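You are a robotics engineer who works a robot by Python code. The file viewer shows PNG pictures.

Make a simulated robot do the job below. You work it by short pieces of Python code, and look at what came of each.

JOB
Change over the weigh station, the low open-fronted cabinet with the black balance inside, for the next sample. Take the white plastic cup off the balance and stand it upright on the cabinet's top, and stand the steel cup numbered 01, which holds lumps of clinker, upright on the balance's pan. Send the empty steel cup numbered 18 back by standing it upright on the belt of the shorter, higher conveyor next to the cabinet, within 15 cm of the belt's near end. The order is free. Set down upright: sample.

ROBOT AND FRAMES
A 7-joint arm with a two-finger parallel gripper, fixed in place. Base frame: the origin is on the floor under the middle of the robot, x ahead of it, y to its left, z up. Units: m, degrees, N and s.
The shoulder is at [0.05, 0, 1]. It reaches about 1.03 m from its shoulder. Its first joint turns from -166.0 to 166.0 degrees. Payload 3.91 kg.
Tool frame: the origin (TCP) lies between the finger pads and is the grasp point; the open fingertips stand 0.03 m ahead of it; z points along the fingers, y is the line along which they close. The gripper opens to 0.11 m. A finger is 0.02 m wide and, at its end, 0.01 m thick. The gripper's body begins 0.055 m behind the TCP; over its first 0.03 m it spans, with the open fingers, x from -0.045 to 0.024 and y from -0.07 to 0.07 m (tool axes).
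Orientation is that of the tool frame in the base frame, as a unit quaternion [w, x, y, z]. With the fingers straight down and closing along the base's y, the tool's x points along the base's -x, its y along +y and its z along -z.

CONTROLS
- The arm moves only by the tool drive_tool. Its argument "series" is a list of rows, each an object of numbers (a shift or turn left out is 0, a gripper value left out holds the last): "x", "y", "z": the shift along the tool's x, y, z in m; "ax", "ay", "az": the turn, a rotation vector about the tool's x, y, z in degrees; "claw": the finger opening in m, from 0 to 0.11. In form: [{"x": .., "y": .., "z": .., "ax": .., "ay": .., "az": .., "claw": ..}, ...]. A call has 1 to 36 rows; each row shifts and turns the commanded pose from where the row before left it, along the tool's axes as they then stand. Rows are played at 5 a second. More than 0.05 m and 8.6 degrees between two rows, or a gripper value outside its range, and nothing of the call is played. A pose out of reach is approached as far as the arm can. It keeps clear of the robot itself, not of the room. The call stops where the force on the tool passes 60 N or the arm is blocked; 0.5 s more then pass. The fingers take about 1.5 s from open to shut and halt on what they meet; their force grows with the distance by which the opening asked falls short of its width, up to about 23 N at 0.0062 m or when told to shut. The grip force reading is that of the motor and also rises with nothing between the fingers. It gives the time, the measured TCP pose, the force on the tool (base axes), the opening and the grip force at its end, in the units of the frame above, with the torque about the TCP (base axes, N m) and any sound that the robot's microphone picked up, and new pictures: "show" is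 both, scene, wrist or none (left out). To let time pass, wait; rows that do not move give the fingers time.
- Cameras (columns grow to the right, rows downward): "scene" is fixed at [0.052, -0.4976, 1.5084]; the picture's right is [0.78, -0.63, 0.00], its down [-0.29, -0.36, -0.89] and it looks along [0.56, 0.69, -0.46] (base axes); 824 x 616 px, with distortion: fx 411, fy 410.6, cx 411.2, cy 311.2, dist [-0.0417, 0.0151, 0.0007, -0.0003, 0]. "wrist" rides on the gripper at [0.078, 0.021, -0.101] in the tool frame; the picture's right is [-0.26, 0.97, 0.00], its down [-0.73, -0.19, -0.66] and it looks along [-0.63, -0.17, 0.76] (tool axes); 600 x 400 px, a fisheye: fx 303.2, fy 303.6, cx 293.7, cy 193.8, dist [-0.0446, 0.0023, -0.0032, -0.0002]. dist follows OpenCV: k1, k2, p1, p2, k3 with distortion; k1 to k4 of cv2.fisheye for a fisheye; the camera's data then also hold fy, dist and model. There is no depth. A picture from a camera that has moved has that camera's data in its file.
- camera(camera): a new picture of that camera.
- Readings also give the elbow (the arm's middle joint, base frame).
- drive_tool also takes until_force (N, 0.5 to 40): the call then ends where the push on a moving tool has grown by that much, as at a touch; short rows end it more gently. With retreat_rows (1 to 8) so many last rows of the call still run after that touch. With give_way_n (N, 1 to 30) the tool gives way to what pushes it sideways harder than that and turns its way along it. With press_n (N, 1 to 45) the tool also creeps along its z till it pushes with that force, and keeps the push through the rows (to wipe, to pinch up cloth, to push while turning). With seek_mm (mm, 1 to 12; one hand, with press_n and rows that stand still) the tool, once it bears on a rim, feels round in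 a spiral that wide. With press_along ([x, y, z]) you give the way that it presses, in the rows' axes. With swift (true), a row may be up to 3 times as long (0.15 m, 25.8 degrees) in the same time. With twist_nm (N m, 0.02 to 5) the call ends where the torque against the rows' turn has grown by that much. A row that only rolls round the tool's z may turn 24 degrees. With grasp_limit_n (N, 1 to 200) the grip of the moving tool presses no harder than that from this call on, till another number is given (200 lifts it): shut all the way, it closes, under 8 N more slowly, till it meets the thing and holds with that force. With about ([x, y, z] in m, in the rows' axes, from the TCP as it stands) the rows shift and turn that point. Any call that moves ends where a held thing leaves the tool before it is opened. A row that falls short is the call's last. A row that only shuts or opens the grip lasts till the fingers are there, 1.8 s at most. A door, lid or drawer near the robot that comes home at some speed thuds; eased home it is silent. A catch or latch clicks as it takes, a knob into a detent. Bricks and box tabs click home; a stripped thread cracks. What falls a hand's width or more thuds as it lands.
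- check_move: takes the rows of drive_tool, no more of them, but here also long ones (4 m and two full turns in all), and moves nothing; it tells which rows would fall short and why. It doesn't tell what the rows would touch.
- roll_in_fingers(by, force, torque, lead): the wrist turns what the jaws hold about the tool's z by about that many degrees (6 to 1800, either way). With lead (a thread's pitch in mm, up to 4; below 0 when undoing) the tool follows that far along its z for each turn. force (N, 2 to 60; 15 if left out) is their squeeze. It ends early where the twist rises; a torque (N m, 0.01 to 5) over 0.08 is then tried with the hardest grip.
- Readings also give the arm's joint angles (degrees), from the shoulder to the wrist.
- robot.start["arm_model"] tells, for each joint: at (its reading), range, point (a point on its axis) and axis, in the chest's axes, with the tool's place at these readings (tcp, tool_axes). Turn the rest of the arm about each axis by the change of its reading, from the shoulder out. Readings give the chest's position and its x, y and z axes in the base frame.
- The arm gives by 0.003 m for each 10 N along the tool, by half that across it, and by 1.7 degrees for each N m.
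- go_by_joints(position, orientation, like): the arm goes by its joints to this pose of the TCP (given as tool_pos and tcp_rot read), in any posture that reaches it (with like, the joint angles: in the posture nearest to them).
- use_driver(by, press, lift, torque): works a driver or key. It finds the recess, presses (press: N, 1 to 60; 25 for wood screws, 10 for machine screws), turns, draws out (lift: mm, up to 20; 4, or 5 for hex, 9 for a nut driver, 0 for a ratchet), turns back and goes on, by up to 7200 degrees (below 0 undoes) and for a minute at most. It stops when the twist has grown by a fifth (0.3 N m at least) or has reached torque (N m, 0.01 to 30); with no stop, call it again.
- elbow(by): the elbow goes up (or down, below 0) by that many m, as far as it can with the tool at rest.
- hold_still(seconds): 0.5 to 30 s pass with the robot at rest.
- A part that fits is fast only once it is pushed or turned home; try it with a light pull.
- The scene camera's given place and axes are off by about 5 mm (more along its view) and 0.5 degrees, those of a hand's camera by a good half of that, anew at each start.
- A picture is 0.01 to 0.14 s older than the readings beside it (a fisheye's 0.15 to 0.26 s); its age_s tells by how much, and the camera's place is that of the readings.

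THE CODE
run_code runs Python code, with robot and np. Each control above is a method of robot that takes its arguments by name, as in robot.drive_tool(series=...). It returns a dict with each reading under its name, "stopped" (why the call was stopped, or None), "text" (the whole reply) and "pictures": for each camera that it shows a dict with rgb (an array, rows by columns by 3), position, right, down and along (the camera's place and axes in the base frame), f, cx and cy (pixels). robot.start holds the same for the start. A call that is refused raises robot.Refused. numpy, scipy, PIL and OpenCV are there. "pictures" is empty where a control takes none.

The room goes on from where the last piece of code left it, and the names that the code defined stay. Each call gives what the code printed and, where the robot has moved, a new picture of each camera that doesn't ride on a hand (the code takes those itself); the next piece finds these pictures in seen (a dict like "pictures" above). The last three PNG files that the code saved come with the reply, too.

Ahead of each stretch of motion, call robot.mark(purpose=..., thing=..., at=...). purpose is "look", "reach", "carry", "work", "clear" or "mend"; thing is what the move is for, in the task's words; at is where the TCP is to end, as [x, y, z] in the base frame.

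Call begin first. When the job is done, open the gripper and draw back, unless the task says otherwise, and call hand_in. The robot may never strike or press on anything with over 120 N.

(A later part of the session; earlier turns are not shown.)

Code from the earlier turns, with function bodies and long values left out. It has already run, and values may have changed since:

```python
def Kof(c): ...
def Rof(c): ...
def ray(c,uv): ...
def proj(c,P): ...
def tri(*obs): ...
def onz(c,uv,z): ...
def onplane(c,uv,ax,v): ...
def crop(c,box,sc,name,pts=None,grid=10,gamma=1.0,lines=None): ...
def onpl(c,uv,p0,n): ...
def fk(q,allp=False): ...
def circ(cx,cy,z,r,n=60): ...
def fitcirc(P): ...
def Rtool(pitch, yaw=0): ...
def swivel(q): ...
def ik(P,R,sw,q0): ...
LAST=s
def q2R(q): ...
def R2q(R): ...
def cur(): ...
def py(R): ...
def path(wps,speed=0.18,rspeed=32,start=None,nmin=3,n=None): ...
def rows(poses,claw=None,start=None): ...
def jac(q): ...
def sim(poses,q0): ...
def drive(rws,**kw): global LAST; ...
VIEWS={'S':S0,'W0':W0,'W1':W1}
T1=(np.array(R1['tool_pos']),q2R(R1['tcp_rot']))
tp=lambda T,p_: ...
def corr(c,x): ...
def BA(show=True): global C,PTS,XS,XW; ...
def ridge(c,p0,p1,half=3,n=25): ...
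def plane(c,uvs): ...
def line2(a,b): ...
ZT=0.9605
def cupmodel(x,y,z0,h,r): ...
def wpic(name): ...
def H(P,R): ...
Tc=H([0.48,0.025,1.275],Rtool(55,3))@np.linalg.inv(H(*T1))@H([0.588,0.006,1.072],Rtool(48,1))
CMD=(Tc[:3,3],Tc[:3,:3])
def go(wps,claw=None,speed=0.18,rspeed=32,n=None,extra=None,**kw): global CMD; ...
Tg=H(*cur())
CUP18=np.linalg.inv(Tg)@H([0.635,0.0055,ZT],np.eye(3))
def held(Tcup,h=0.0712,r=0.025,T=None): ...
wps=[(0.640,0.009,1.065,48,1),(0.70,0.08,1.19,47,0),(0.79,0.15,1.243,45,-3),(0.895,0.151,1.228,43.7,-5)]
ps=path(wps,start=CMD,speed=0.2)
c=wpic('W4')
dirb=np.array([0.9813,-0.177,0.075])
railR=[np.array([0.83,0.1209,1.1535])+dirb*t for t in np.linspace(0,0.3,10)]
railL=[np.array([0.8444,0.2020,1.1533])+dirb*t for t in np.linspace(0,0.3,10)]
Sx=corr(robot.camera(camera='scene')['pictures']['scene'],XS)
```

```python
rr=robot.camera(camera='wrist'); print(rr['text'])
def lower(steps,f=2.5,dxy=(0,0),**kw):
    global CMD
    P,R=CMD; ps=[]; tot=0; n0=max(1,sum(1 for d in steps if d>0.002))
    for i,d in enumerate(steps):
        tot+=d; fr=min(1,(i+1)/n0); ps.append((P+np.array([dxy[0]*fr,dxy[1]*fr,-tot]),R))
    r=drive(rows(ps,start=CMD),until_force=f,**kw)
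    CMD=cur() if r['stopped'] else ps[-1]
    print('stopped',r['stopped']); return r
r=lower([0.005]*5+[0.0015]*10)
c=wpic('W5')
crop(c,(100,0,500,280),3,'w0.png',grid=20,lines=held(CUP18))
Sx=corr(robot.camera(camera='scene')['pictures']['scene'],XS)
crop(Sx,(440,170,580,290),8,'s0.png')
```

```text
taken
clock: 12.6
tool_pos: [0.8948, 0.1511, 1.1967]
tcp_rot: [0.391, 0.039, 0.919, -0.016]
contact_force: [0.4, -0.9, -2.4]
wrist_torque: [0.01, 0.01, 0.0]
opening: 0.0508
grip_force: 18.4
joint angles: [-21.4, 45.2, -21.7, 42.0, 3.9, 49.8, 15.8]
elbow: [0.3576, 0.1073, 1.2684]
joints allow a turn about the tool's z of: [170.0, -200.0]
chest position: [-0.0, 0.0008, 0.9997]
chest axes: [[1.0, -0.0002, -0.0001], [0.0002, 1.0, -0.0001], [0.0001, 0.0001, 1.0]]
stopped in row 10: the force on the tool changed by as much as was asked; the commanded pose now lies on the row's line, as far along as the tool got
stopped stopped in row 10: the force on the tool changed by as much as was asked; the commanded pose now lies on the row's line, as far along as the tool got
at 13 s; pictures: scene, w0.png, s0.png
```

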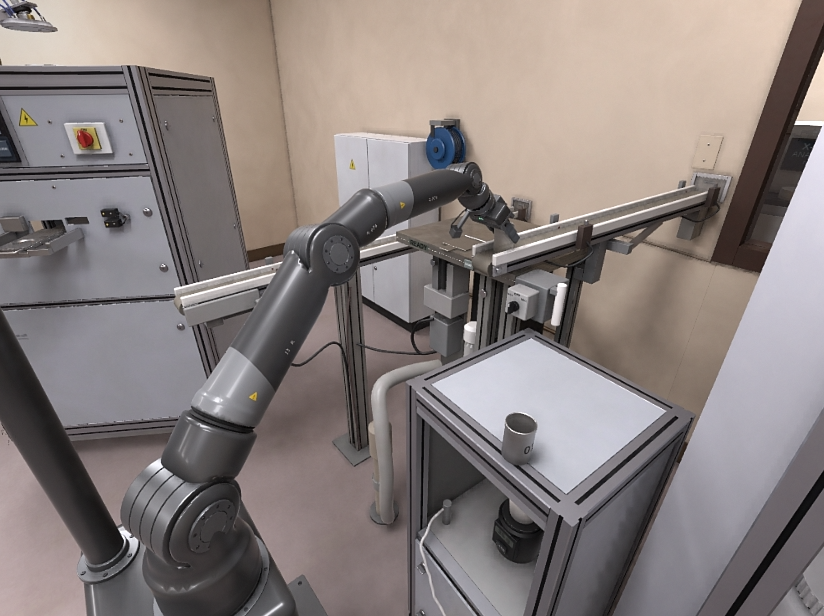

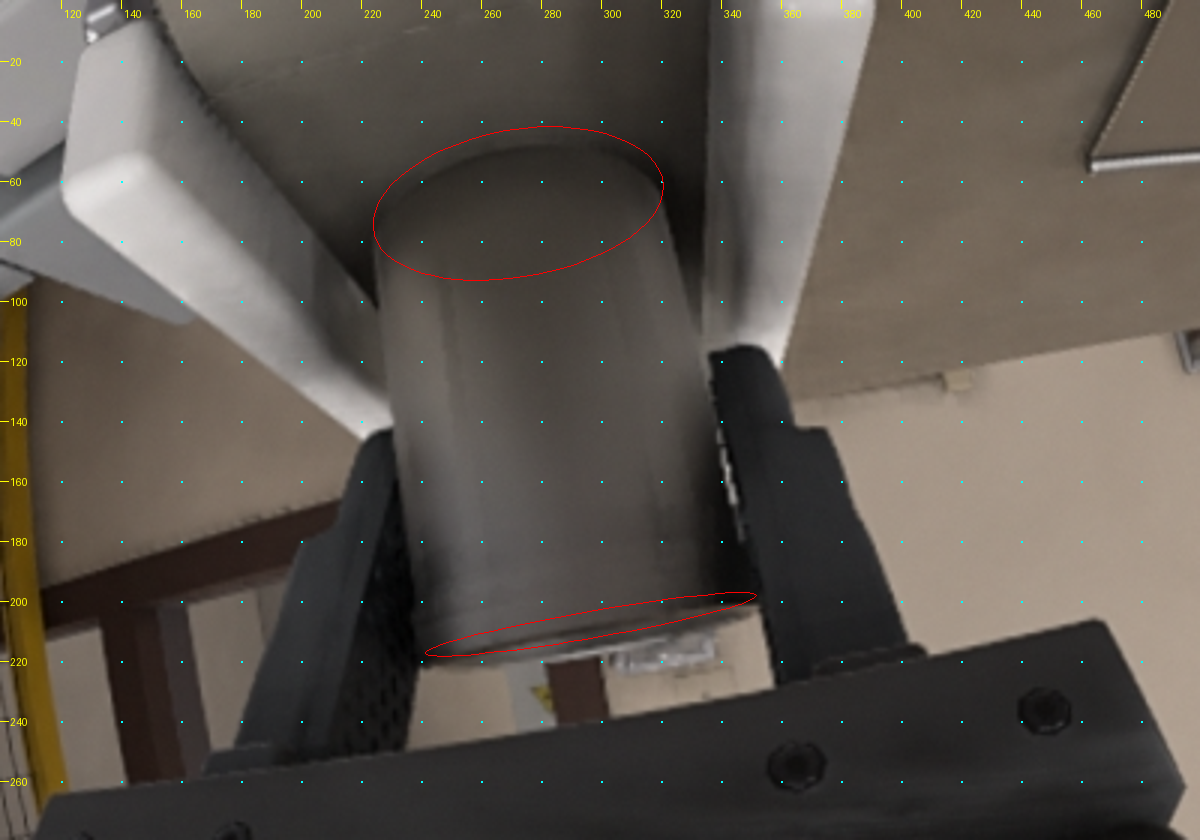

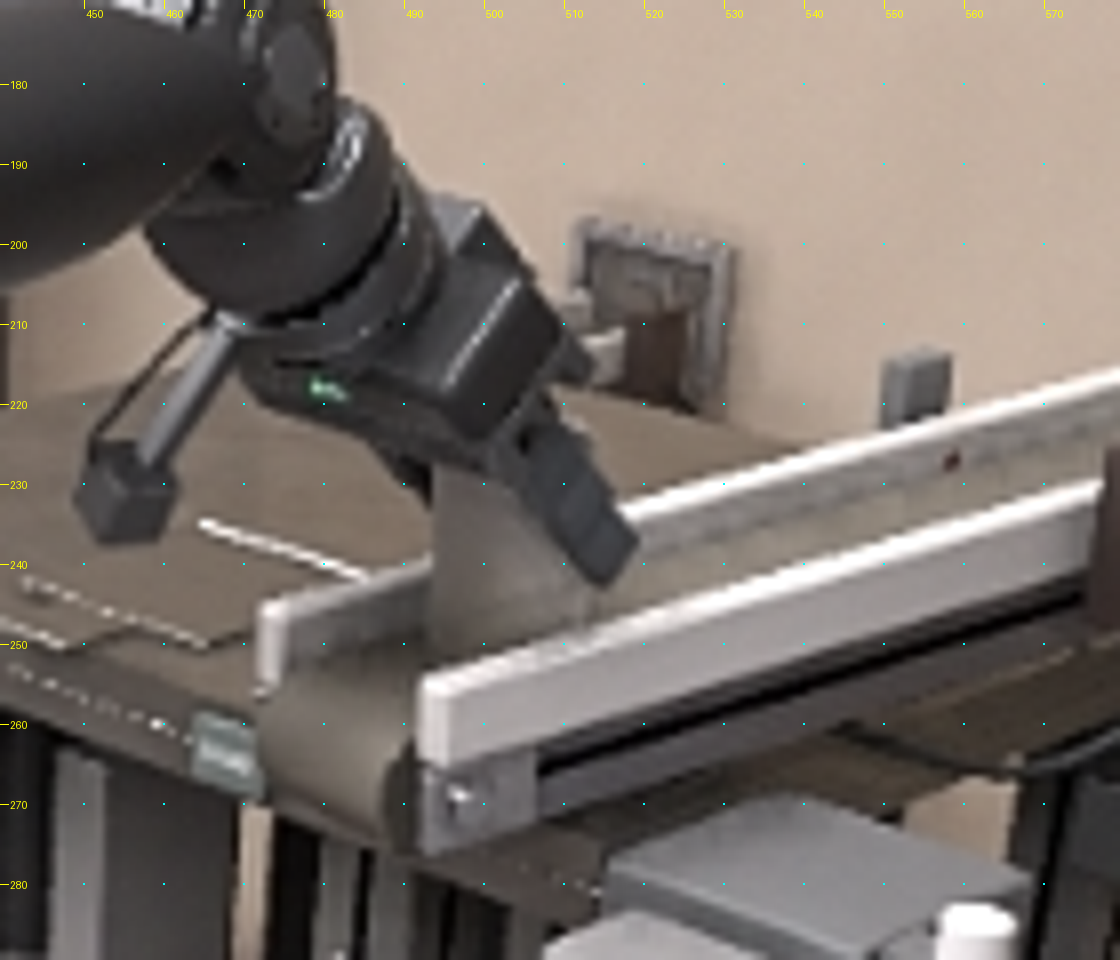

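```python
FL=np.array([0.5010,0.0645,ZT]); FR=np.array([0.4725,-0.3543,ZT])
v=(FL-FR)/np.linalg.norm(FL-FR); u=np.array([v[1],-v[0],0]); print(u,v,np.linalg.norm(FL-FR))
for k,uv in {'beam bottom L':(416.5,412.5),'beam top L':(415.5,391),'beam bottom R':(543.5,531),'beam top R':(549.5,508),'shelf front L':(417,533)}.items():
    print(k,onpl(C['S'],uv,FL,u))
for k,uv in {'beam bottom L':(249,116),'shelf front R':(176.5,85),'shelf front L':(264,62)}.items():
    print(k,onpl(C['W0'],uv,FL,u))
ZS=0.495
P=np.array([onz(C['S'],uv,ZS) for uv in [(497,548),(505,557),(513,561.5),(521,563),(529,561.5),(535,558.5)]]+[onz(C['W0'],uv,ZS) for uv in [(231,107.5),(240,110),(246,115.5),(222,109)]])
print(fitcirc(P),fitcirc(P[:6]))
for z in (0.58,0.6,0.62):
    P=np.array([onz(C['S'],uv,z) for uv in [(501,509),(503,517),(509,524.5),(517,529.5),(525,531),(533,530.5),(539,528.5),(503,503)]])
    P2=np.array([onz(C['S'],uv,z) for uv in [(509.5,512),(513,518),(519,522.5),(525,523.7),(532,522)]])
    print(z,'pan',fitcirc(P)[0],'cup',fitcirc(P2)[0])
CB=np.c_[u,v,[0,0,1]]; CO=np.r_[FR[:2],0]; WID=0.42; ZB=0.902
BOX={'roof':((0,0,ZB),(0.405,WID,ZT)),'wallR':((0,0,0),(0.405,0.042,ZT)),'wallL':((0,WID-0.042,0),(0.405,WID,ZT)),'back':((0.365,0,0),(0.405,WID,ZT)),'base':((-0.01,0,0),(0.405,WID,ZS)),'big':((0.0,-0.7,0),(1.0,-0.06,2.0))}
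CYL={'cup01':(0.5185,-0.2172,ZT,1.032,0.026),'bal':(0.68,-0.165,ZS,0.615,0.066)}
def dist(P):
    L=(P-CO)@CB; o={}
    for k,(a,b) in BOX.items():
        d=np.maximum(np.array(a)-L,L-np.array(b)); o[k]=np.linalg.norm(np.maximum(d,0),axis=1)+np.minimum(d.max(1),0)
    for k,(x,y,z0,z1,r) in CYL.items():
        d=np.c_[np.hypot(P[:,0]-x,P[:,1]-y)-r,np.maximum(z0-P[:,2],P[:,2]-z1)]; o[k]=np.linalg.norm(np.maximum(d,0),axis=1)+np.minimum(d.max(1),0)
    return o
def gridbox(a,b,n=(3,5,3)): return np.array(np.meshgrid(*[np.linspace(a[i],b[i],n[i]) for i in range(3)])).reshape(3,-1).T
def body(q,op=0.09,cup=None):
    P,R,pts,ax=fk(q,True); E,W=pts[3],pts[5]; parts={}
    seg=lambda a,b,n:a+np.outer(np.linspace(0,1,n),b-a)
    parts['upper']=(seg(pts[1],E,8),0.075); parts['fore']=(np.r_[seg(E,pts[4],4),seg(pts[4],W,12)],0.052); parts['wrist']=(W+np.outer([-.02,0,.02],ax[5]),0.05)
    tw=lambda A:np.array(A)@R.T+P
    parts['flange']=(tw(seg(np.array([0,0,-.18]),np.array([0,0,-.11]),4)),0.042)
    parts['hand']=(tw(gridbox((-.045,-.07,-.105),(.026,.07,-.055))),0.0)
    parts['fingers']=(tw(np.r_[gridbox((-.01,op/2,-.055),(.01,op/2+.014,.03),(2,2,5)),gridbox((-.01,-op/2-.014,-.055),(.01,-op/2,.03),(2,2,5))]),0.0)
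    parts['cam']=(tw([[.094,.025,-.121]]),0.023)
    if cup is not None:
        parts['cup']=(np.r_[tuple(circ(P[0],P[1],P[2]+z,cup[2],13) for z in np.linspace(cup[0],cup[1],4))],0.0)
    return parts
def clear(q,skip=(),**kw):
    out=[]
    for nm,(Ps,r_) in body(q,**kw).items():
        for k,d in dist(Ps).items():
            if (nm,k) in skip or k in skip: continue
            out.append((round(float(d.min()-r_),3),nm,k))
    return sorted(out)[:2]
def report(Q,step=1,**kw):
    for q in Q[::step]:
        P,R=fk(q); print(P.round(3),np.round(py(R)),q.round(0),'sw',round(swivel(q)),clear(q,**kw))
for j4 in (140,144,147):
    pts=fk([0,0,0,j4,0,0,0],True)[2]; print(j4,np.linalg.norm(pts[5]-pts[1]))
for sw in (60,70,80,90):
    q,c=ik(np.array([0.68,-0.165,0.675]),Rtool(28,5),sw,np.array([74,100,67,112,8,-40,-99.]))
    print('SW',sw)
    st=fk(q)
    ps=path([(0.68,-0.165,0.695,28,5),(0.55,-0.17,0.72,28,8),(0.43,-0.2,0.80,28,20),(0.41,-0.22,0.93,28,25),(0.42,-0.19,1.05,28,25),(0.58,-0.06,1.06,28,10)],start=st)
    report(np.r_[[q],sim(ps,q)],step=3,cup=(-0.06,0.03,0.035),op=0.07,skip=[('cup','bal')])
```

```text
[ 0.9977 -0.0679  0.    ] [0.0679 0.9977 0.    ] 0.41976861483441086
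beam bottom L [0.4981 0.0216 0.902 ]
beam top L [0.4984 0.0257 0.9575]
beam bottom R [ 0.4752 -0.3153  0.902 ]
beam top R [ 0.4751 -0.3157  0.9577]
shelf front L [0.4977 0.0153 0.4949]
beam bottom L [0.4981 0.0214 0.9044]
shelf front R [ 0.4761 -0.3011  0.5016]
shelf front L [0.4978 0.0175 0.5003]
(array([ 0.6823, -0.1644,  0.0591]), np.float64(0.002674259183450725)) (array([ 0.6821, -0.1648,  0.0584]), np.float64(0.0006703719154932675))
0.58 pan [ 0.7007 -0.1544  0.0525] cup [ 0.7018 -0.1539  0.0329]
0.6 pan [ 0.6868 -0.1617  0.0514] cup [ 0.6878 -0.1613  0.0322]
0.62 pan [ 0.6729 -0.1691  0.0503] cup [ 0.6739 -0.1687  0.0315]
140 0.35542508779093074
144 0.3293152219974648
147 0.3094737165430508
SW 60
[ 0.68  -0.165  0.675] [28.  5.] [ 66.  84.  52. 110. -13. -34. -63.] sw 60 [(0.022, 'fore', 'roof'), (0.026, 'fore', 'wallR')]
[ 0.652 -0.166  0.707] [28.  5.] [ 70.  80.  53. 116. -12. -35. -63.] sw 58 [(0.022, 'fore', 'roof'), (0.033, 'wrist', 'roof')]
[ 0.532 -0.172  0.726] [28.  9.] [ 85.  77.  52. 132. -21. -34. -64.] sw 58 [(0.06, 'hand', 'wallR'), (0.084, 'fingers', 'wallR')]
[ 0.439 -0.195  0.784] [28. 18.] [106.  72.  59. 140. -33. -14. -62.] sw 60 [(0.058, 'hand', 'wallR'), (0.067, 'hand', 'roof')]
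[ 0.414 -0.215  0.877] [28. 24.] [119.  70.  76. 141. -31.   6. -58.] sw 66 [(0.033, 'cup', 'roof'), (0.035, 'fingers', 'roof')]
[ 0.412 -0.212  0.993] [28. 25.] [126.  64.  95. 139. -23.  17. -51.] sw 67 [(0.029, 'fingers', 'roof'), (0.035, 'cup', 'roof')]
[ 0.429 -0.177  1.053] [28. 24.] [126.  57. 105. 139. -17.  17. -45.] sw 63 [(0.022, 'fingers', 'cup01'), (0.037, 'cup', 'cup01')]
[ 0.505 -0.114  1.059] [28. 17.] [114.  40. 102. 139. -10.  -2. -35.] sw 44 [(0.034, 'fingers', 'cup01'), (0.038, 'cup', 'roof')]
[ 0.58 -0.06  1.06] [28. 10.] [ 93.  24.  89. 134.   0. -13. -27.] sw 26 [(0.04, 'cup', 'roof'), (0.058, 'cup', 'wallL')]
SW 70
[ 0.68  -0.165  0.675] [28.  5.] [ 71.  90.  58. 110.  -6. -33. -78.] sw 70 [(0.029, 'fore', 'wallR'), (0.037, 'fingers', 'bal')]
[ 0.652 -0.166  0.707] [28.  5.] [ 74.  86.  59. 116.  -4. -34. -78.] sw 68 [(0.032, 'fore', 'roof'), (0.032, 'wrist', 'roof')]
[ 0.532 -0.172  0.726] [28.  9.] [ 90.  83.  57. 132. -11. -32. -80.] sw 67 [(0.06, 'hand', 'wallR'), (0.084, 'fingers', 'wallR')]
[ 0.439 -0.195  0.784] [28. 18.] [108.  76.  61. 140. -17. -12. -80.] sw 64 [(0.058, 'hand', 'wallR'), (0.067, 'hand', 'roof')]
[ 0.414 -0.215  0.877] [28. 24.] [119.  68.  75. 141. -14.   6. -76.] sw 64 [(0.033, 'cup', 'roof'), (0.035, 'fingers', 'roof')]
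[ 0.412 -0.212  0.993] [28. 25.] [127.  59.  93. 139.  -6.  16. -68.] sw 62 [(0.029, 'fingers', 'roof'), (0.035, 'cup', 'roof')]
[ 0.429 -0.177  1.053] [28. 24.] [128.  53. 103. 139.  -0.  16. -61.] sw 58 [(0.022, 'fingers', 'cup01'), (0.037, 'cup', 'cup01')]
[ 0.505 -0.114  1.059] [28. 17.] [114.  40. 102. 139.   7.  -2. -53.] sw 45 [(0.034, 'fingers', 'cup01'), (0.038, 'cup', 'roof')]
[ 0.58 -0.06  1.06] [28. 10.] [ 93.  28.  91. 134.  16. -14. -46.] sw 31 [(0.04, 'cup', 'roof'), (0.058, 'cup', 'wallL')]
SW 80
[ 0.68  -0.165  0.675] [28.  5.] [ 75.  97.  64. 110.   2. -33. -94.] sw 80 [(0.034, 'fore', 'wallR'), (0.037, 'fingers', 'bal')]
[ 0.652 -0.166  0.707] [28.  5.] [ 78.  94.  64. 116.   4. -34. -94.] sw 78 [(0.031, 'wrist', 'roof'), (0.041, 'fore', 'roof')]
[ 0.532 -0.172  0.726] [28.  9.] [ 94.  90.  61. 132.  -1. -31. -95.] sw 76 [(0.06, 'hand', 'wallR'), (0.084, 'fingers', 'wallR')]
[ 0.439 -0.195  0.784] [28. 18.] [110.  78.  63. 140.  -2. -11. -96.] sw 68 [(0.058, 'hand', 'wallR'), (0.067, 'hand', 'roof')]
[ 0.414 -0.215  0.877] [28. 24.] [118.  66.  74. 141.   3.   5. -92.] sw 62 [(0.033, 'cup', 'roof'), (0.035, 'fingers', 'roof')]
[ 0.412 -0.212  0.993] [28. 25.] [127.  55.  91. 139.  10.  16. -83.] sw 58 [(0.029, 'fingers', 'roof'), (0.035, 'cup', 'roof')]
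[ 0.429 -0.177  1.053] [28. 24.] [129.  49. 102. 139.  16.  17. -76.] sw 54 [(0.022, 'fingers', 'cup01'), (0.037, 'cup', 'cup01')]
[ 0.505 -0.114  1.059] [28. 17.] [113.  41. 102. 139.  23.  -2. -69.] sw 45 [(0.034, 'fingers', 'cup01'), (0.038, 'cup', 'roof')]
[ 0.58 -0.06  1.06] [28. 10.] [ 93.  32.  93. 134.  31. -15. -63.] sw 36 [(0.04, 'cup', 'roof'), (0.058, 'cup', 'wallL')]
SW 90
[ 0.68  -0.165  0.675] [28.  5.] [  78.  105.   69.  110.    9.  -33. -109.] sw 90 [(0.037, 'fingers', 'bal'), (0.038, 'fore', 'wallR')]
[ 0.652 -0.166  0.707] [28.  5.] [  81.  101.   70.  116.   12.  -35. -109.] sw 88 [(0.032, 'wrist', 'roof'), (0.046, 'fore', 'roof')]
[ 0.532 -0.172  0.726] [28.  9.] [  97.   97.   64.  132.    9.  -32. -111.] sw 85 [(0.06, 'hand', 'wallR'), (0.084, 'fingers', 'wallR')]
[ 0.439 -0.195  0.784] [28. 18.] [ 111.   81.   64.  140.   13.  -12. -112.] sw 71 [(0.058, 'hand', 'wallR'), (0.067, 'hand', 'roof')]
[ 0.414 -0.215  0.877] [28. 24.] [ 118.   65.   73.  141.   19.    6. -107.] sw 60 [(0.033, 'cup', 'roof'), (0.035, 'fingers', 'roof')]
[ 0.412 -0.212  0.993] [28. 25.] [127.  51.  90. 139.  26.  18. -98.] sw 53 [(0.029, 'fingers', 'roof'), (0.035, 'cup', 'roof')]
[ 0.429 -0.177  1.053] [28. 24.] [130.  44. 101. 139.  31.  19. -91.] sw 49 [(0.022, 'fingers', 'cup01'), (0.037, 'cup', 'cup01')]
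[ 0.505 -0.114  1.059] [28. 17.] [113.  41. 102. 139.  39.  -2. -85.] sw 46 [(0.034, 'fingers', 'cup01'), (0.038, 'cup', 'roof')]
[ 0.58 -0.06  1.06] [28. 10.] [ 92.  38.  95. 134.  44. -19. -79.] sw 42 [(0.039, 'cup', 'roof'), (0.058, 'cup', 'wallL')]
at 13 s; pictures: none, as the robot has not moved
```

```python
qn=np.array(LAST['joint angles'])
ps=path([(0.85,0.152,1.245,43.7,-5),(0.76,0.13,1.27,42,-3)],start=CMD); qa=sim(ps,qn)[-1]; print(qa)
qin,_=ik(np.array([0.68,-0.165,0.675]),Rtool(28,5),82,np.array([74,100,67,112,8,-40,-99.]))
for end in [(0.42,-0.2,1.10,30,22),(0.40,-0.22,1.0,30,25)]:
    ps=path([(0.55,-0.17,0.72,28,8),(0.43,-0.2,0.80,28,20),(0.405,-0.22,0.93,28,25),end],start=fk(qin)); qb=sim(ps,qin)[-1]
    print(end); report(np.array([qa+(qb-qa)*t for t in np.linspace(0,1,13)]),op=0.09)
```

```text
[-31.7452  20.2323 -25.4016  73.5728  -3.2757  41.1138  15.9817]
(0.42, -0.2, 1.1, 30, 22)
[0.76 0.13 1.27] [42. -3.] [-32.  20. -25.  74.  -3.  41.  16.] sw -10 [(0.283, 'fingers', 'roof'), (0.283, 'fingers', 'wallL')]
[0.77  0.071 1.188] [49. -2.] [-18.  22. -14.  79.  -1.  40.   8.] sw -6 [(0.199, 'fingers', 'roof'), (0.199, 'fingers', 'wallL')]
[0.764 0.015 1.115] [56. -0.] [-4. 24. -3. 84.  1. 38.  1.] sw -1 [(0.124, 'fingers', 'roof'), (0.125, 'fingers', 'wallL')]
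[ 0.745 -0.035  1.054] [61.  2.] [10. 26.  8. 89.  3. 37. -7.] sw 4 [(0.06, 'fingers', 'roof'), (0.064, 'fingers', 'wallL')]
[ 0.717 -0.076  1.008] [64.  3.] [ 25.  28.  19.  94.   5.  36. -14.] sw 9 [(0.009, 'fingers', 'roof'), (0.032, 'fingers', 'wallL')]
[ 0.685 -0.109  0.978] [64.  5.] [ 39.  30.  31.  99.   7.  34. -22.] sw 15 [(-0.025, 'fingers', 'roof'), (0.041, 'hand', 'roof')]
[ 0.651 -0.134  0.964] [62.  8.] [ 53.  31.  42. 104.   8.  33. -29.] sw 21 [(-0.029, 'fingers', 'roof'), (0.02, 'hand', 'roof')]
[ 0.616 -0.153  0.966] [57. 11.] [ 67.  33.  53. 109.  10.  32. -37.] sw 27 [(-0.028, 'fingers', 'roof'), (-0.007, 'flange', 'cup01')]
[ 0.581 -0.17   0.981] [51. 15.] [ 81.  35.  64. 114.  12.  30. -45.] sw 32 [(-0.027, 'fingers', 'roof'), (-0.01, 'flange', 'cup01')]
[ 0.544 -0.183  1.007] [44. 18.] [ 95.  37.  75. 119.  14.  29. -52.] sw 38 [(-0.002, 'fingers', 'cup01'), (0.0, 'fingers', 'roof')]
[ 0.505 -0.194  1.038] [38. 21.] [109.  39.  86. 124.  16.  28. -60.] sw 42 [(-0.012, 'fingers', 'cup01'), (0.036, 'fingers', 'roof')]
[ 0.463 -0.2    1.07 ] [33. 22.] [123.  41.  98. 129.  18.  26. -67.] sw 46 [(0.007, 'fingers', 'cup01'), (0.077, 'fingers', 'roof')]
[ 0.42 -0.2   1.1 ] [30. 22.] [137.  42. 109. 134.  20.  25. -75.] sw 48 [(0.059, 'fingers', 'cup01'), (0.117, 'fingers', 'roof')]
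(0.4, -0.22, 1.0, 30, 25)
[0.76 0.13 1.27] [42. -3.] [-32.  20. -25.  74.  -3.  41.  16.] sw -10 [(0.283, 'fingers', 'roof'), (0.283, 'fingers', 'wallL')]
[0.773 0.064 1.178] [50. -2.] [-18.  23. -16.  79.  -2.  39.   8.] sw -7 [(0.191, 'fingers', 'roof'), (0.191, 'fingers', 'wallL')]
[ 0.766 -0.001  1.092] [57.  1.] [-5. 25. -6. 84. -0. 38. -1.] sw -3 [(0.098, 'fingers', 'roof'), (0.098, 'fingers', 'wallL')]
[ 0.743 -0.059  1.017] [64.  3.] [ 9. 28.  4. 90.  1. 36. -9.] sw 2 [(0.024, 'fingers', 'roof'), (0.025, 'fingers', 'wallL')]
[ 0.708 -0.106  0.956] [68.  5.] [ 22.  31.  14.  95.   2.  34. -18.] sw 7 [(-0.028, 'fingers', 'roof'), (0.034, 'hand', 'roof')]
[ 0.667 -0.141  0.911] [69.  7.] [ 36.  33.  24. 101.   4.  32. -26.] sw 13 [(-0.029, 'fingers', 'roof'), (-0.017, 'hand', 'roof')]
[ 0.625 -0.164  0.883] [68. 10.] [ 49.  36.  34. 106.   5.  31. -35.] sw 19 [(-0.029, 'hand', 'roof'), (-0.028, 'fingers', 'roof')]
[ 0.585 -0.18   0.873] [64. 13.] [ 62.  38.  43. 111.   7.  29. -43.] sw 25 [(-0.048, 'flange', 'cup01'), (-0.034, 'flange', 'roof')]
[ 0.548 -0.191  0.879] [57. 17.] [ 76.  41.  53. 117.   8.  27. -51.] sw 32 [(-0.042, 'flange', 'cup01'), (-0.035, 'flange', 'roof')]
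[ 0.513 -0.2    0.898] [49. 21.] [ 89.  44.  63. 122.   9.  25. -60.] sw 38 [(-0.028, 'fingers', 'roof'), (-0.025, 'hand', 'roof')]
[ 0.477 -0.208  0.928] [42. 24.] [103.  46.  73. 128.  11.  24. -68.] sw 44 [(-0.021, 'fingers', 'roof'), (-0.001, 'hand', 'roof')]
[ 0.44  -0.216  0.963] [35. 25.] [116.  49.  83. 133.  12.  22. -77.] sw 50 [(-0.012, 'fingers', 'roof'), (0.02, 'fingers', 'cup01')]
[ 0.4  -0.22  1.  ] [30. 25.] [130.  51.  92. 138.  14.  20. -85.] sw 55 [(0.038, 'fingers', 'roof'), (0.052, 'fingers', 'cup01')]
at 13 s; pictures: none, as the robot has not moved
```

```python
def trial(wps,q0,start=None,step=3,speed=0.2,**kw):
    ps=path(wps,start=start or fk(q0),speed=speed); Q=sim(ps,q0); report(Q[::-1][::step][::-1],**kw); print('n',len(ps),'max dq',np.abs(np.diff(Q,axis=0)).max(0).round(0)); return Q
tail=[(0.405,-0.22,0.93,28,25),(0.43,-0.2,0.80,28,20),(0.55,-0.17,0.72,28,8),(0.68,-0.165,0.675,28,5)]
Q=trial([(0.85,0.152,1.245,43.7,-5),(0.76,0.13,1.27,42,-3),(0.55,-0.05,1.22,36,10),(0.42,-0.2,1.10,30,22)]+tail,qn,start=CMD)
Q=trial([(0.85,0.152,1.245,43.7,-5),(0.76,0.13,1.27,42,0),(0.55,-0.05,1.22,36,25),(0.42,-0.2,1.10,30,35)]+tail,qn,start=CMD)
```

```text
[0.889 0.151 1.206] [44. -5.] [-22.  44. -22.  43.   4.  50.  16.] sw -17 [(0.224, 'fingers', 'back'), (0.224, 'fingers', 'roof')]
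[0.803 0.144 1.263] [43. -4.] [-29.  28. -24.  63.  -1.  46.  16.] sw -13 [(0.278, 'fingers', 'roof'), (0.278, 'fingers', 'wallL')]
[0.699 0.096 1.265] [41. -0.] [-34.   9. -26.  89.  -6.  34.  14.] sw -5 [(0.278, 'fingers', 'roof'), (0.278, 'fingers', 'wallL')]
[0.609 0.013 1.243] [38.  5.] [-31.  -6. -29. 109.   1.  25.  -5.] sw 4 [(0.256, 'fingers', 'roof'), (0.256, 'fingers', 'wallL')]
[ 0.529 -0.072  1.21 ] [35. 12.] [-39. -21. -45. 122.  10.  22. -30.] sw 21 [(0.17, 'fingers', 'cup01'), (0.195, 'hand', 'cup01')]
[ 0.45  -0.163  1.153] [32. 19.] [-44. -40. -61. 131.   4.  23. -47.] sw 47 [(0.097, 'fingers', 'cup01'), (0.152, 'hand', 'cup01')]
[ 0.415 -0.207  1.07 ] [29. 23.] [-48. -53. -75. 136.  -2.  22. -58.] sw 59 [(0.047, 'fingers', 'cup01'), (0.089, 'fingers', 'roof')]
[ 0.405 -0.22   0.945] [28. 25.] [-55. -63. -94. 140. -12.  14. -69.] sw 64 [(0.021, 'fingers', 'roof'), (0.051, 'fingers', 'cup01')]
[ 0.421 -0.206  0.824] [28. 22.] [ -66.  -72. -113.  141.  -19.   -3.  -76.] sw 64 [(0.057, 'hand', 'roof'), (0.06, 'fingers', 'wallR')]
[ 0.494 -0.179  0.747] [28. 12.] [ -84.  -79. -123.  136.  -16.  -26.  -77.] sw 64 [(0.056, 'hand', 'wallR'), (0.067, 'fingers', 'wallR')]
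[ 0.605 -0.167  0.697] [28.  6.] [-101.  -86. -124.  122.  -10.  -35.  -76.] sw 68 [(0.055, 'wrist', 'roof'), (0.059, 'fingers', 'bal')]
[ 0.68  -0.165  0.675] [28.  5.] [-110.  -89. -123.  110.   -7.  -33.  -76.] sw 68 [(0.028, 'fore', 'wallR'), (0.036, 'fore', 'roof')]
n 34 max dq [ 8.  7.  7. 10.  5.  9. 10.]
[0.889 0.151 1.206] [44. -5.] [-22.  44. -22.  43.   4.  50.  16.] sw -17 [(0.224, 'fingers', 'back'), (0.224, 'fingers', 'roof')]
[0.803 0.144 1.263] [43. -3.] [-28.  28. -24.  63.   0.  45.  15.] sw -13 [(0.278, 'fingers', 'roof'), (0.278, 'fingers', 'wallL')]
[0.699 0.096 1.265] [41.  6.] [-27.   9. -21.  89.   3.  33.   1.] sw -4 [(0.278, 'fingers', 'roof'), (0.278, 'fingers', 'wallL')]
[0.609 0.013 1.243] [38. 18.] [-20.  -5. -24. 107.  31.  31. -43.] sw 2 [(0.256, 'fingers', 'roof'), (0.256, 'fingers', 'wallL')]
[ 0.529 -0.072  1.21 ] [35. 27.] [-20. -12. -38. 118.  49.  40. -76.] sw 10 [(0.177, 'fingers', 'cup01'), (0.191, 'hand', 'cup01')]
[ 0.45  -0.163  1.153] [32. 33.] [ -21.  -13.  -59.  125.   56.   55. -104.] sw 14 [(0.097, 'fingers', 'cup01'), (0.142, 'hand', 'cup01')]
[ 0.415 -0.207  1.07 ] [29. 34.] [ -17.   10.  -76.  131.   73.   79. -133.] sw -11 [(0.036, 'fingers', 'cup01'), (0.087, 'fingers', 'roof')]
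[ 0.405 -0.22   0.945] [28. 26.] [   2.   31.  -62.  140.   92.   88. -154.] sw -27 [(0.02, 'fingers', 'roof'), (0.05, 'fingers', 'cup01')]
[ 0.421 -0.206  0.824] [28. 21.] [  10.   49.  -47.  141.  111.   93. -166.] sw -35 [(0.057, 'hand', 'roof'), (0.06, 'fingers', 'wallR')]
[ 0.494 -0.179  0.747] [28. 12.] [   6.   57.  -33.  136.  136.   87. -164.] sw -31 [(0.056, 'hand', 'wallR'), (0.064, 'fore', 'roof')]
[ 0.605 -0.167  0.697] [28.  6.] [   2.   62.  -26.  122.  151.   73. -159.] sw -25 [(-0.011, 'fore', 'roof'), (0.04, 'fore', 'cup01')]
[ 0.68  -0.165  0.675] [28.  5.] [   1.   66.  -24.  110.  154.   64. -155.] sw -24 [(-0.058, 'fore', 'roof'), (0.032, 'fore', 'cup01')]
n 34 max dq [ 8. 11.  9. 10. 11.  9. 16.]
at 13 s; pictures: none, as the robot has not moved
```

```python
ps=path([(0.84,0.153,1.26,43,-5)],start=CMD); qa=sim(ps,qn)[-1]; Pa=fk(qa)[0]; print(qa)
res=[]
for B in [(0.72,0.0,1.25,36,5),(0.66,-0.05,1.25,35,8),(0.6,-0.1,1.25,34,12),(0.66,-0.15,1.25,34,12),(0.55,-0.15,1.25,32,15),(0.6,-0.1,1.2,34,12)]:
  for sw in (30,45,60):
    qb,c_=ik(np.array(B[:3]),Rtool(*B[3:]),sw,np.array([80,35,80,110,40,20,-70.]))
    PP=np.array([fk(qa+(qb-qa)*t)[0] for t in np.linspace(0,1,11)])
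    d=(PP[-1]-Pa)/np.linalg.norm(PP[-1]-Pa); dev=np.linalg.norm(np.cross(PP-Pa,d),axis=1).max()
    ps=path([(0.42,-0.2,1.10,30,22)]+tail,start=fk(qb),speed=0.2); Q=sim(ps,qb)
    print(B,sw,qb.round(0),'dev',dev.round(3),'zmin',PP[:,2].min().round(3),'inside',Q[-1].round(0),round(swivel(Q[-1])),np.abs(np.diff(Q,axis=0)).max().round(0))
```

```text
[-25.9079  35.1358 -23.5875  51.4538   1.3556  49.8915  16.4715]
(0.72, 0.0, 1.25, 36, 5) 30 [ 61.  24.  79.  92. -47.  33.  29.] dev 0.11 zmin 1.173 inside [  84.  130.   86.  110. -154.   42.   29.] 122 28.0
(0.72, 0.0, 1.25, 36, 5) 45 [ 62.  35.  91.  92. -65.  42.  39.] dev 0.153 zmin 1.115 inside [  84.  135.   90.  110. -153.   44.   21.] 129 12.0
(0.72, 0.0, 1.25, 36, 5) 60 [ 61.  45. 101.  92. -79.  52.  43.] dev 0.201 zmin 1.058 inside [  84.  141.   94.  110. -152.   47.   14.] 136 11.0
(0.66, -0.05, 1.25, 35, 8) 30 [ 86.  23.  96. 101. -34.  27.  13.] dev 0.14 zmin 1.161 inside [ 58.  75.  42. 110. -21. -38. -43.] 45 18.0
(0.66, -0.05, 1.25, 35, 8) 45 [ 82.  34. 102. 101. -57.  36.  29.] dev 0.179 zmin 1.101 inside [  84.  133.   88.  110. -153.   43.   24.] 126 14.0
(0.66, -0.05, 1.25, 35, 8) 60 [ 77.  45. 109. 101. -72.  47.  37.] dev 0.225 zmin 1.04 inside [  84.  138.   92.  110. -152.   46.   17.] 133 12.0
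(0.6, -0.1, 1.25, 34, 12) 30 [110.  23. 110. 108.  -9.  26. -16.] dev 0.164 zmin 1.152 inside [ 64.  81.  49. 110. -15. -35. -57.] 56 10.0
(0.6, -0.1, 1.25, 34, 12) 45 [101.  34. 111. 108. -39.  31.   8.] dev 0.203 zmin 1.091 inside [ 57.  75.  41. 110. -21. -38. -42.] 44 21.0
(0.6, -0.1, 1.25, 34, 12) 60 [ 94.  45. 115. 108. -59.  40.  22.] dev 0.243 zmin 1.03 inside [  84.  134.   89.  110. -153.   44.   23.] 128 13.0
(0.66, -0.15, 1.25, 34, 12) 30 [ 89.  24.  86.  97.  -2.  28. -26.] dev 0.126 zmin 1.169 inside [ 67.  85.  53. 110. -11. -34. -66.] 62 11.0
(0.66, -0.15, 1.25, 34, 12) 45 [ 89.  35.  96.  97. -31.  32.  -4.] dev 0.17 zmin 1.111 inside [ 60.  77.  44. 110. -20. -37. -47.] 48 13.0
(0.66, -0.15, 1.25, 34, 12) 60 [ 86.  45. 104.  97. -53.  39.  11.] dev 0.218 zmin 1.051 inside [  84.  131.   87.  110. -154.   43.   26.] 124 18.0
(0.55, -0.15, 1.25, 32, 15) 30 [127.  24. 116. 112.  15.  29. -44.] dev 0.181 zmin 1.146 inside [ 72.  92.  60. 110.  -4. -33. -82.] 72 9.0
(0.55, -0.15, 1.25, 32, 15) 45 [116.  35. 116. 112. -16.  29. -18.] dev 0.22 zmin 1.085 inside [ 63.  80.  48. 110. -16. -35. -55.] 54 10.0
(0.55, -0.15, 1.25, 32, 15) 60 [108.  46. 118. 112. -42.  35.   3.] dev 0.259 zmin 1.026 inside [ 57.  75.  41. 110. -22. -38. -41.] 44 25.0
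(0.6, -0.1, 1.2, 34, 12) 30 [107.  24. 105. 114. -11.  19. -15.] dev 0.162 zmin 1.128 inside [ 64.  81.  49. 110. -16. -35. -56.] 55 10.0
(0.6, -0.1, 1.2, 34, 12) 45 [100.  36. 108. 114. -47.  25.  15.] dev 0.205 zmin 1.059 inside [  84.  130.   86.  110. -154.   42.   29.] 122 28.0
(0.6, -0.1, 1.2, 34, 12) 60 [ 94.  48. 112. 114. -66.  36.  28.] dev 0.249 zmin 0.993 inside [  84.  135.   90.  110. -153.   44.   21.] 129 12.0
at 13 s; pictures: none, as the robot has not moved
```

```python
for B in [(0.66,-0.15,1.24,34,8),(0.66,-0.15,1.24,34,14),(0.6,-0.17,1.22,33,10),(0.6,-0.17,1.22,33,16),(0.55,-0.19,1.2,32,16),(0.5,-0.2,1.17,31,18)]:
  for sw in (12,18,24,30):
    qb,c_=ik(np.array(B[:3]),Rtool(*B[3:]),sw,np.array([90,20,80,110,20,25,-50.]))
    PP=np.array([fk(qa+(qb-qa)*t)[0] for t in np.linspace(0,1,11)])
    d=(PP[-1]-Pa)/np.linalg.norm(PP[-1]-Pa); dev=np.linalg.norm(np.cross(PP-Pa,d),axis=1).max()
    ps=path([(0.42,-0.2,1.10,30,22)]+tail,start=fk(qb),speed=0.2); Q=sim(ps,qb)
    print(B,sw,qb.round(0),'dev',dev.round(3),'zmin',PP[:,2].min().round(3),'inside',Q[-1].round(0),round(swivel(Q[-1])),np.abs(np.diff(np.r_[[qb],Q],axis=0)).max().round(0),'j1max',Q[:,0].max().round(0))
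```

```text
(0.66, -0.15, 1.24, 34, 8) 12 [ 79.  11.  65.  99.  28.  27. -46.] dev 0.082 zmin 1.222 inside [  52.   71.   35.  110.  156.   41. -212.] 36 20.0 j1max 104.0
(0.66, -0.15, 1.24, 34, 8) 18 [ 85.  15.  75.  99.  16.  26. -37.] dev 0.096 zmin 1.205 inside [ 73.  93.  61. 110.  -2. -33. -85.] 74 16.0 j1max 136.0
(0.66, -0.15, 1.24, 34, 8) 24 [ 88.  19.  82.  99.   2.  25. -26.] dev 0.112 zmin 1.185 inside [ 68.  87.  55. 110. -10. -33. -69.] 64 12.0 j1max 133.0
(0.66, -0.15, 1.24, 34, 8) 30 [ 90.  24.  87.  99. -12.  25. -15.] dev 0.128 zmin 1.163 inside [ 64.  82.  49. 110. -15. -35. -58.] 56 10.0 j1max 130.0
(0.66, -0.15, 1.24, 34, 14) 12 [ 74.  11.  59.  97.  36.  33. -57.] dev 0.079 zmin 1.22 inside [  51.   70.   33.  110.  155.   41. -210.] 34 14.0 j1max 97.0
(0.66, -0.15, 1.24, 34, 14) 18 [ 83.  15.  71.  97.  26.  30. -50.] dev 0.093 zmin 1.204 inside [  77.  102.   67.  110.    7.  -33. -104.] 86 18.0 j1max 140.0
(0.66, -0.15, 1.24, 34, 14) 24 [ 87.  20.  79.  97.  14.  29. -41.] dev 0.108 zmin 1.185 inside [ 72.  93.  61. 110.  -3. -33. -84.] 74 13.0 j1max 136.0
(0.66, -0.15, 1.24, 34, 14) 30 [ 88.  24.  84.  97.   2.  28. -31.] dev 0.125 zmin 1.164 inside [ 69.  87.  55. 110.  -9. -33. -71.] 65 11.0 j1max 133.0
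(0.6, -0.17, 1.22, 33, 10) 12 [115.  10.  95. 109.  43.  29. -64.] dev 0.109 zmin 1.209 inside [  77.  103.   68.  110.    8.  -33. -106.] 88 9.0 j1max 141.0
(0.6, -0.17, 1.22, 33, 10) 18 [113.  14.  96. 109.  32.  26. -56.] dev 0.121 zmin 1.19 inside [ 75.  98.  65. 110.   3. -33. -96.] 81 8.0 j1max 138.0
(0.6, -0.17, 1.22, 33, 10) 24 [111.  19.  98. 109.  19.  24. -45.] dev 0.136 zmin 1.168 inside [ 72.  93.  60. 110.  -3. -33. -83.] 73 8.0 j1max 136.0
(0.6, -0.17, 1.22, 33, 10) 30 [109.  24. 100. 109.   4.  23. -33.] dev 0.153 zmin 1.143 inside [ 68.  87.  55. 110. -10. -33. -70.] 65 9.0 j1max 133.0
(0.6, -0.17, 1.22, 33, 16) 12 [107.  10.  85. 107.  47.  35. -72.] dev 0.105 zmin 1.207 inside [  79.  109.   72.  110.   13.  -34. -117.] 95 14.0 j1max 144.0
(0.6, -0.17, 1.22, 33, 16) 18 [108.  14.  90. 107.  38.  32. -66.] dev 0.117 zmin 1.19 inside [  77.  104.   69.  110.    8.  -33. -107.] 88 11.0 j1max 140.0
(0.6, -0.17, 1.22, 33, 16) 24 [108.  19.  93. 107.  28.  29. -58.] dev 0.132 zmin 1.168 inside [ 75.  98.  65. 110.   3. -33. -95.] 81 9.0 j1max 138.0
(0.6, -0.17, 1.22, 33, 16) 30 [107.  24.  96. 107.  16.  28. -48.] dev 0.148 zmin 1.145 inside [ 72.  93.  60. 110.  -3. -33. -83.] 73 8.0 j1max 135.0
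(0.55, -0.19, 1.2, 32, 16) 12 [135.  10. 106. 114.  54.  38. -83.] dev 0.128 zmin 1.194 inside [  81.  114.   76.  110.   17.  -36. -126.] 102 9.0 j1max 147.0
(0.55, -0.19, 1.2, 32, 16) 18 [129.  15. 104. 114.  47.  34. -78.] dev 0.137 zmin 1.175 inside [  80.  109.   72.  110.   13.  -34. -118.] 96 9.0 j1max 144.0
(0.55, -0.19, 1.2, 32, 16) 24 [125.  20. 103. 114.  37.  30. -70.] dev 0.151 zmin 1.153 inside [  78.  104.   69.  110.    9.  -33. -108.] 89 9.0 j1max 141.0
(0.55, -0.19, 1.2, 32, 16) 30 [122.  24. 104. 114.  26.  28. -61.] dev 0.167 zmin 1.128 inside [ 75.  98.  65. 110.   3. -33. -96.] 81 8.0 j1max 138.0
(0.5, -0.2, 1.17, 31, 18) 12 [153.  11. 118. 121.  61.  42. -96.] dev 0.149 zmin 1.17 inside [  84.  128.   85.  110.   25.  -41. -149.] 120 20.0 j1max 156.0
(0.5, -0.2, 1.17, 31, 18) 18 [144.  16. 112. 121.  55.  38. -91.] dev 0.157 zmin 1.156 inside [  82.  119.   79.  110.   20.  -37. -135.] 108 10.0 j1max 149.0
(0.5, -0.2, 1.17, 31, 18) 24 [138.  20. 109. 121.  47.  34. -85.] dev 0.169 zmin 1.132 inside [  81.  113.   75.  110.   16.  -35. -124.] 100 9.0 j1max 145.0
(0.5, -0.2, 1.17, 31, 18) 30 [134.  25. 108. 122.  38.  30. -78.] dev 0.185 zmin 1.107 inside [  79.  106.   70.  110.   11.  -34. -112.] 92 8.0 j1max 141.0
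at 13 s; pictures: none, as the robot has not moved
```

```python
robot.mark(purpose='clear',thing='empty steel cup numbered 18',at=[0.82,0.157,1.268])
P,R=CMD
p0=(P+np.array([0,0,-0.0006]),R)
ps=[p0]+path([(0.82,0.157,1.268,43,-5)],start=p0,speed=0.14)
rw=rows(ps,start=CMD); rw[0]['claw']=0.0; rw[0].pop('claw')
rw=[rw[0],{'claw':0.085}]+rw[1:]
r=drive(rw); CMD=ps[-1]
c=wpic('W6')
crop(c,(100,0,500,280),3,'w0.png',grid=20)
Sx=corr(robot.camera(camera='scene')['pictures']['scene'],XS)
crop(Sx,(440,170,580,290),8,'s0.png')
qa=np.array(LAST['joint angles'])
B=(0.6,-0.17,1.22,33,12)
qb,c_=ik(np.array(B[:3]),Rtool(*B[3:]),18,np.array([90,20,80,110,20,25,-50.]))
report(np.array([qa+(qb-qa)*t for t in np.linspace(0,1,13)]))
```

```text
clock: 15.2
tool_pos: [0.8217, 0.1576, 1.2686]
tcp_rot: [0.399, 0.04, 0.916, -0.016]
contact_force: [0.3, 0.5, 0.1]
wrist_torque: [-0.02, 0.01, -0.01]
opening: 0.0848
grip_force: 0.0
joint angles: [-27.9, 32.3, -24.0, 54.9, 0.0, 49.4, 17.5]
elbow: [0.2811, 0.1057, 1.3337]
joints allow a turn about the tool's z of: [170.0, -210.0]
chest position: [-0.0, 0.0008, 0.9997]
chest axes: [[1.0, -0.0002, -0.0001], [0.0002, 1.0, -0.0001], [0.0001, 0.0001, 1.0]]
[0.822 0.16  1.269] [43. -5.] [-28.  32. -24.  55.   0.  49.  18.] sw -15 [(0.286, 'fingers', 'roof'), (0.286, 'fingers', 'wallL')]
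[0.829 0.093 1.236] [47. -4.] [-16.  31. -14.  59.   3.  48.  11.] sw -8 [(0.243, 'fingers', 'roof'), (0.243, 'fingers', 'wallL')]
[0.826 0.035 1.212] [49. -3.] [-5. 29. -4. 64.  6. 46.  5.] sw -2 [(0.215, 'fingers', 'roof'), (0.216, 'fingers', 'wallL')]
[ 0.814 -0.015  1.198] [49. -2.] [ 7. 28.  6. 68.  9. 44. -2.] sw 3 [(0.198, 'fingers', 'roof'), (0.201, 'fingers', 'back')]
[ 0.797 -0.056  1.192] [48.  0.] [19. 26. 15. 73. 11. 42. -8.] sw 8 [(0.19, 'fingers', 'roof'), (0.196, 'fingers', 'back')]
[ 0.775 -0.091  1.193] [46.  2.] [ 30.  25.  25.  77.  14.  40. -15.] sw 12 [(0.19, 'fingers', 'roof'), (0.2, 'fingers', 'back')]
[ 0.751 -0.118  1.2  ] [43.  4.] [ 42.  23.  35.  81.  17.  39. -21.] sw 15 [(0.189, 'wrist', 'big'), (0.196, 'cam', 'cup01')]
[ 0.725 -0.139  1.209] [40.  6.] [ 53.  22.  45.  86.  20.  37. -27.] sw 18 [(0.163, 'wrist', 'big'), (0.177, 'fore', 'big')]
[ 0.698 -0.155  1.218] [37.  8.] [ 65.  20.  55.  90.  23.  35. -34.] sw 20 [(0.146, 'wrist', 'big'), (0.159, 'fore', 'big')]
[ 0.671 -0.164  1.226] [35. 10.] [ 77.  19.  65.  95.  26.  33. -40.] sw 21 [(0.137, 'wrist', 'big'), (0.149, 'fore', 'big')]
[ 0.645 -0.169  1.23 ] [34. 11.] [ 88.  17.  75.  99.  28.  32. -47.] sw 21 [(0.134, 'wrist', 'big'), (0.146, 'fore', 'big')]
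[ 0.622 -0.171  1.228] [33. 12.] [100.  16.  84. 104.  31.  30. -53.] sw 20 [(0.14, 'wrist', 'big'), (0.15, 'fore', 'big')]
[ 0.6  -0.17  1.22] [33. 12.] [112.  14.  94. 108.  34.  28. -60.] sw 18 [(0.151, 'wrist', 'big'), (0.157, 'hand', 'big')]
at 15 s; pictures: scene, w0.png, s0.png
```

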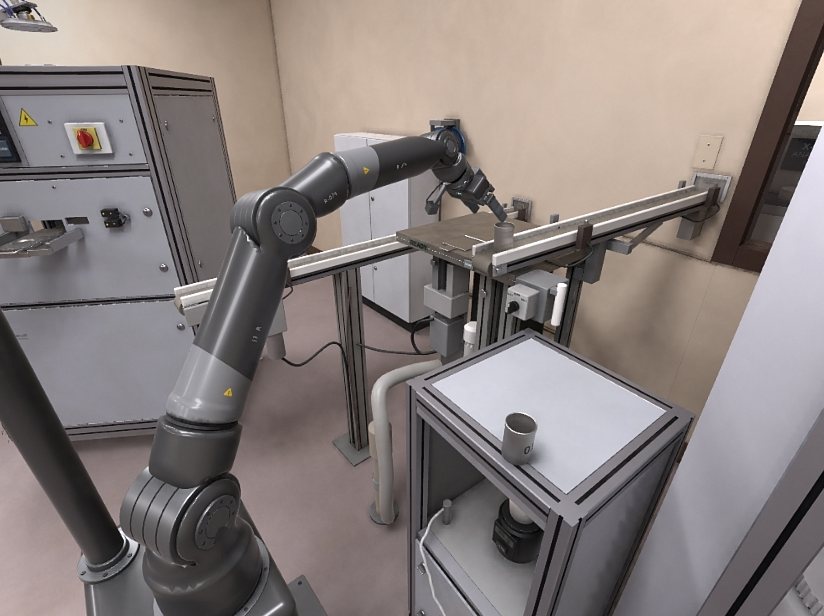

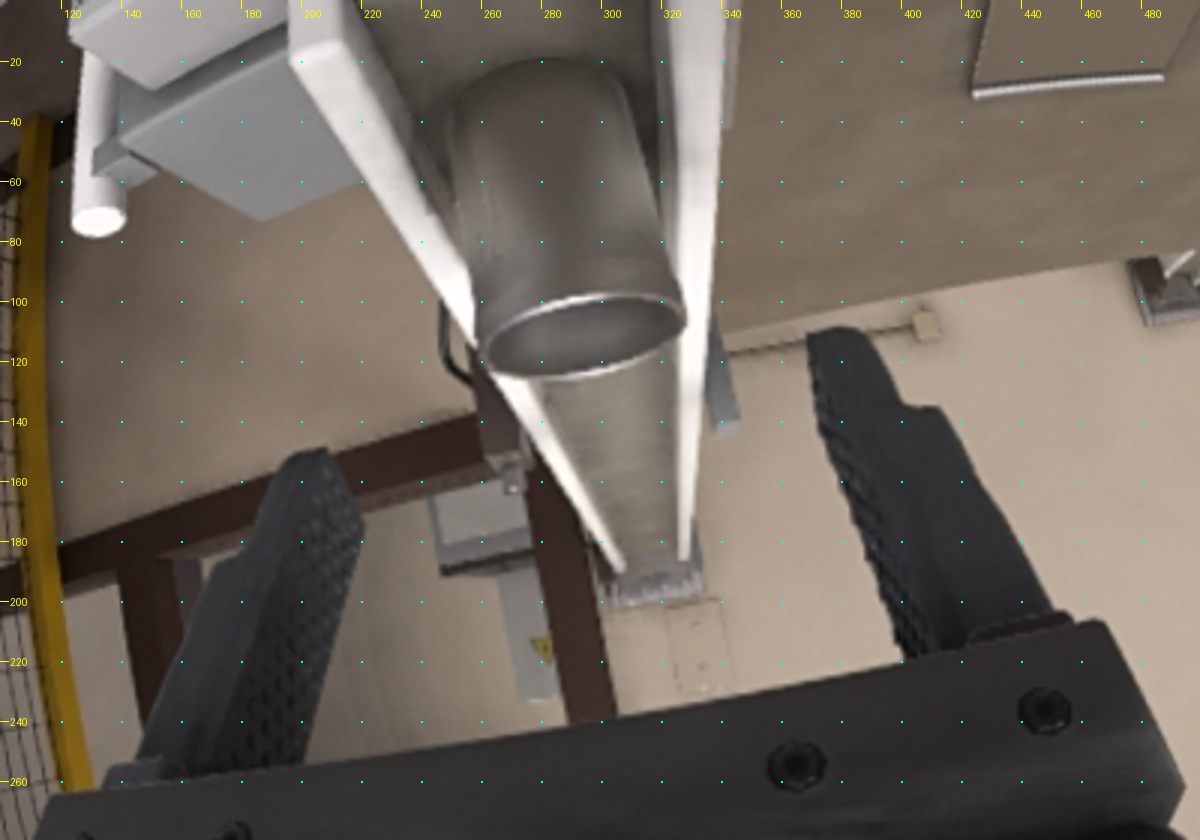

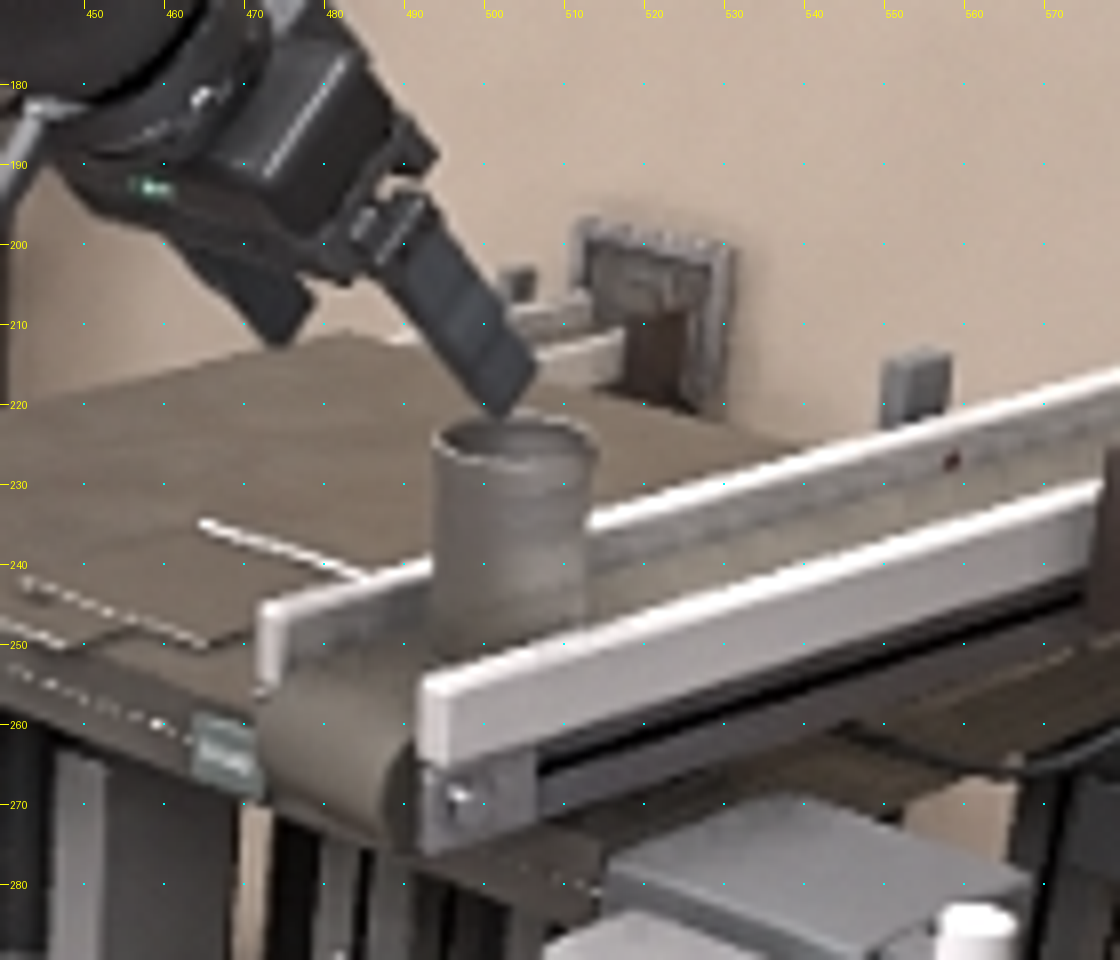

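```python
print(tri((Sx,(504,224.3)),(C['W6'],(294,111))))
CYL['cup18']=(0.898,0.151,1.14,1.214,0.027); 
for B,sw in [((0.6,-0.17,1.22,33,12),18),((0.58,-0.17,1.25,33,12),16),((0.56,-0.17,1.25,32,12),18),((0.55,-0.17,1.27,32,12),18),((0.55,-0.19,1.25,30,14),18)]:
    qb,c_=ik(np.array(B[:3]),Rtool(*B[3:]),sw,np.array([90,20,80,110,20,25,-50.]))
    cl=min(clear(qa+(qb-qa)*t,op=0.085)[0] for t in np.linspace(0,0.3,31))
    PP=np.array([fk(qa+(qb-qa)*t)[0] for t in np.linspace(0,1,21)]); d=(PP[-1]-PP[0])/np.linalg.norm(PP[-1]-PP[0]); dev=np.linalg.norm(np.cross(PP-PP[0],d),axis=1).max()
    ps=path([(0.42,-0.2,1.10,30,22)]+tail,start=fk(qb),speed=0.2); Q=sim(ps,qb)
    print(B,qb.round(0),cl,'dev',dev.round(3),'zmin',PP[:,2].min().round(3),'inside',Q[-1].round(0),round(swivel(Q[-1])),'j1max',Q[:,0].max().round(0))
```

```text
(array([0.8961, 0.1501, 1.2138]), [0.0, 0.0])
(0.6, -0.17, 1.22, 33, 12) [112.  14.  94. 108.  34.  28. -60.] (0.013, 'fingers', 'cup18') dev 0.113 zmin 1.192 inside [  76.  100.   66.  110.    5.  -33. -100.] 84 j1max 139.0
(0.58, -0.17, 1.25, 33, 12) [127.  13. 108. 107.  35.  33. -59.] (0.016, 'fingers', 'cup18') dev 0.124 zmin 1.205 inside [  76.  101.   66.  110.    5.  -33. -100.] 84 j1max 140.0
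(0.56, -0.17, 1.25, 32, 12) [136.  15. 116. 110.  35.  32. -60.] (0.012, 'fingers', 'cup18') dev 0.14 zmin 1.193 inside [  77.  102.   67.  110.    7.  -33. -104.] 86 j1max 142.0
(0.55, -0.17, 1.27, 32, 12) [142.  15. 122. 109.  33.  35. -57.] (0.012, 'fingers', 'cup18') dev 0.149 zmin 1.196 inside [  77.  103.   68.  110.    7.  -33. -105.] 87 j1max 144.0
(0.55, -0.19, 1.25, 30, 14) [137.  15. 113. 110.  43.  35. -70.] (0.013, 'fingers', 'cup18') dev 0.14 zmin 1.191 inside [  79.  108.   71.  110.   12.  -34. -114.] 94 j1max 144.0
at 15 s; pictures: none, as the robot has not moved
```

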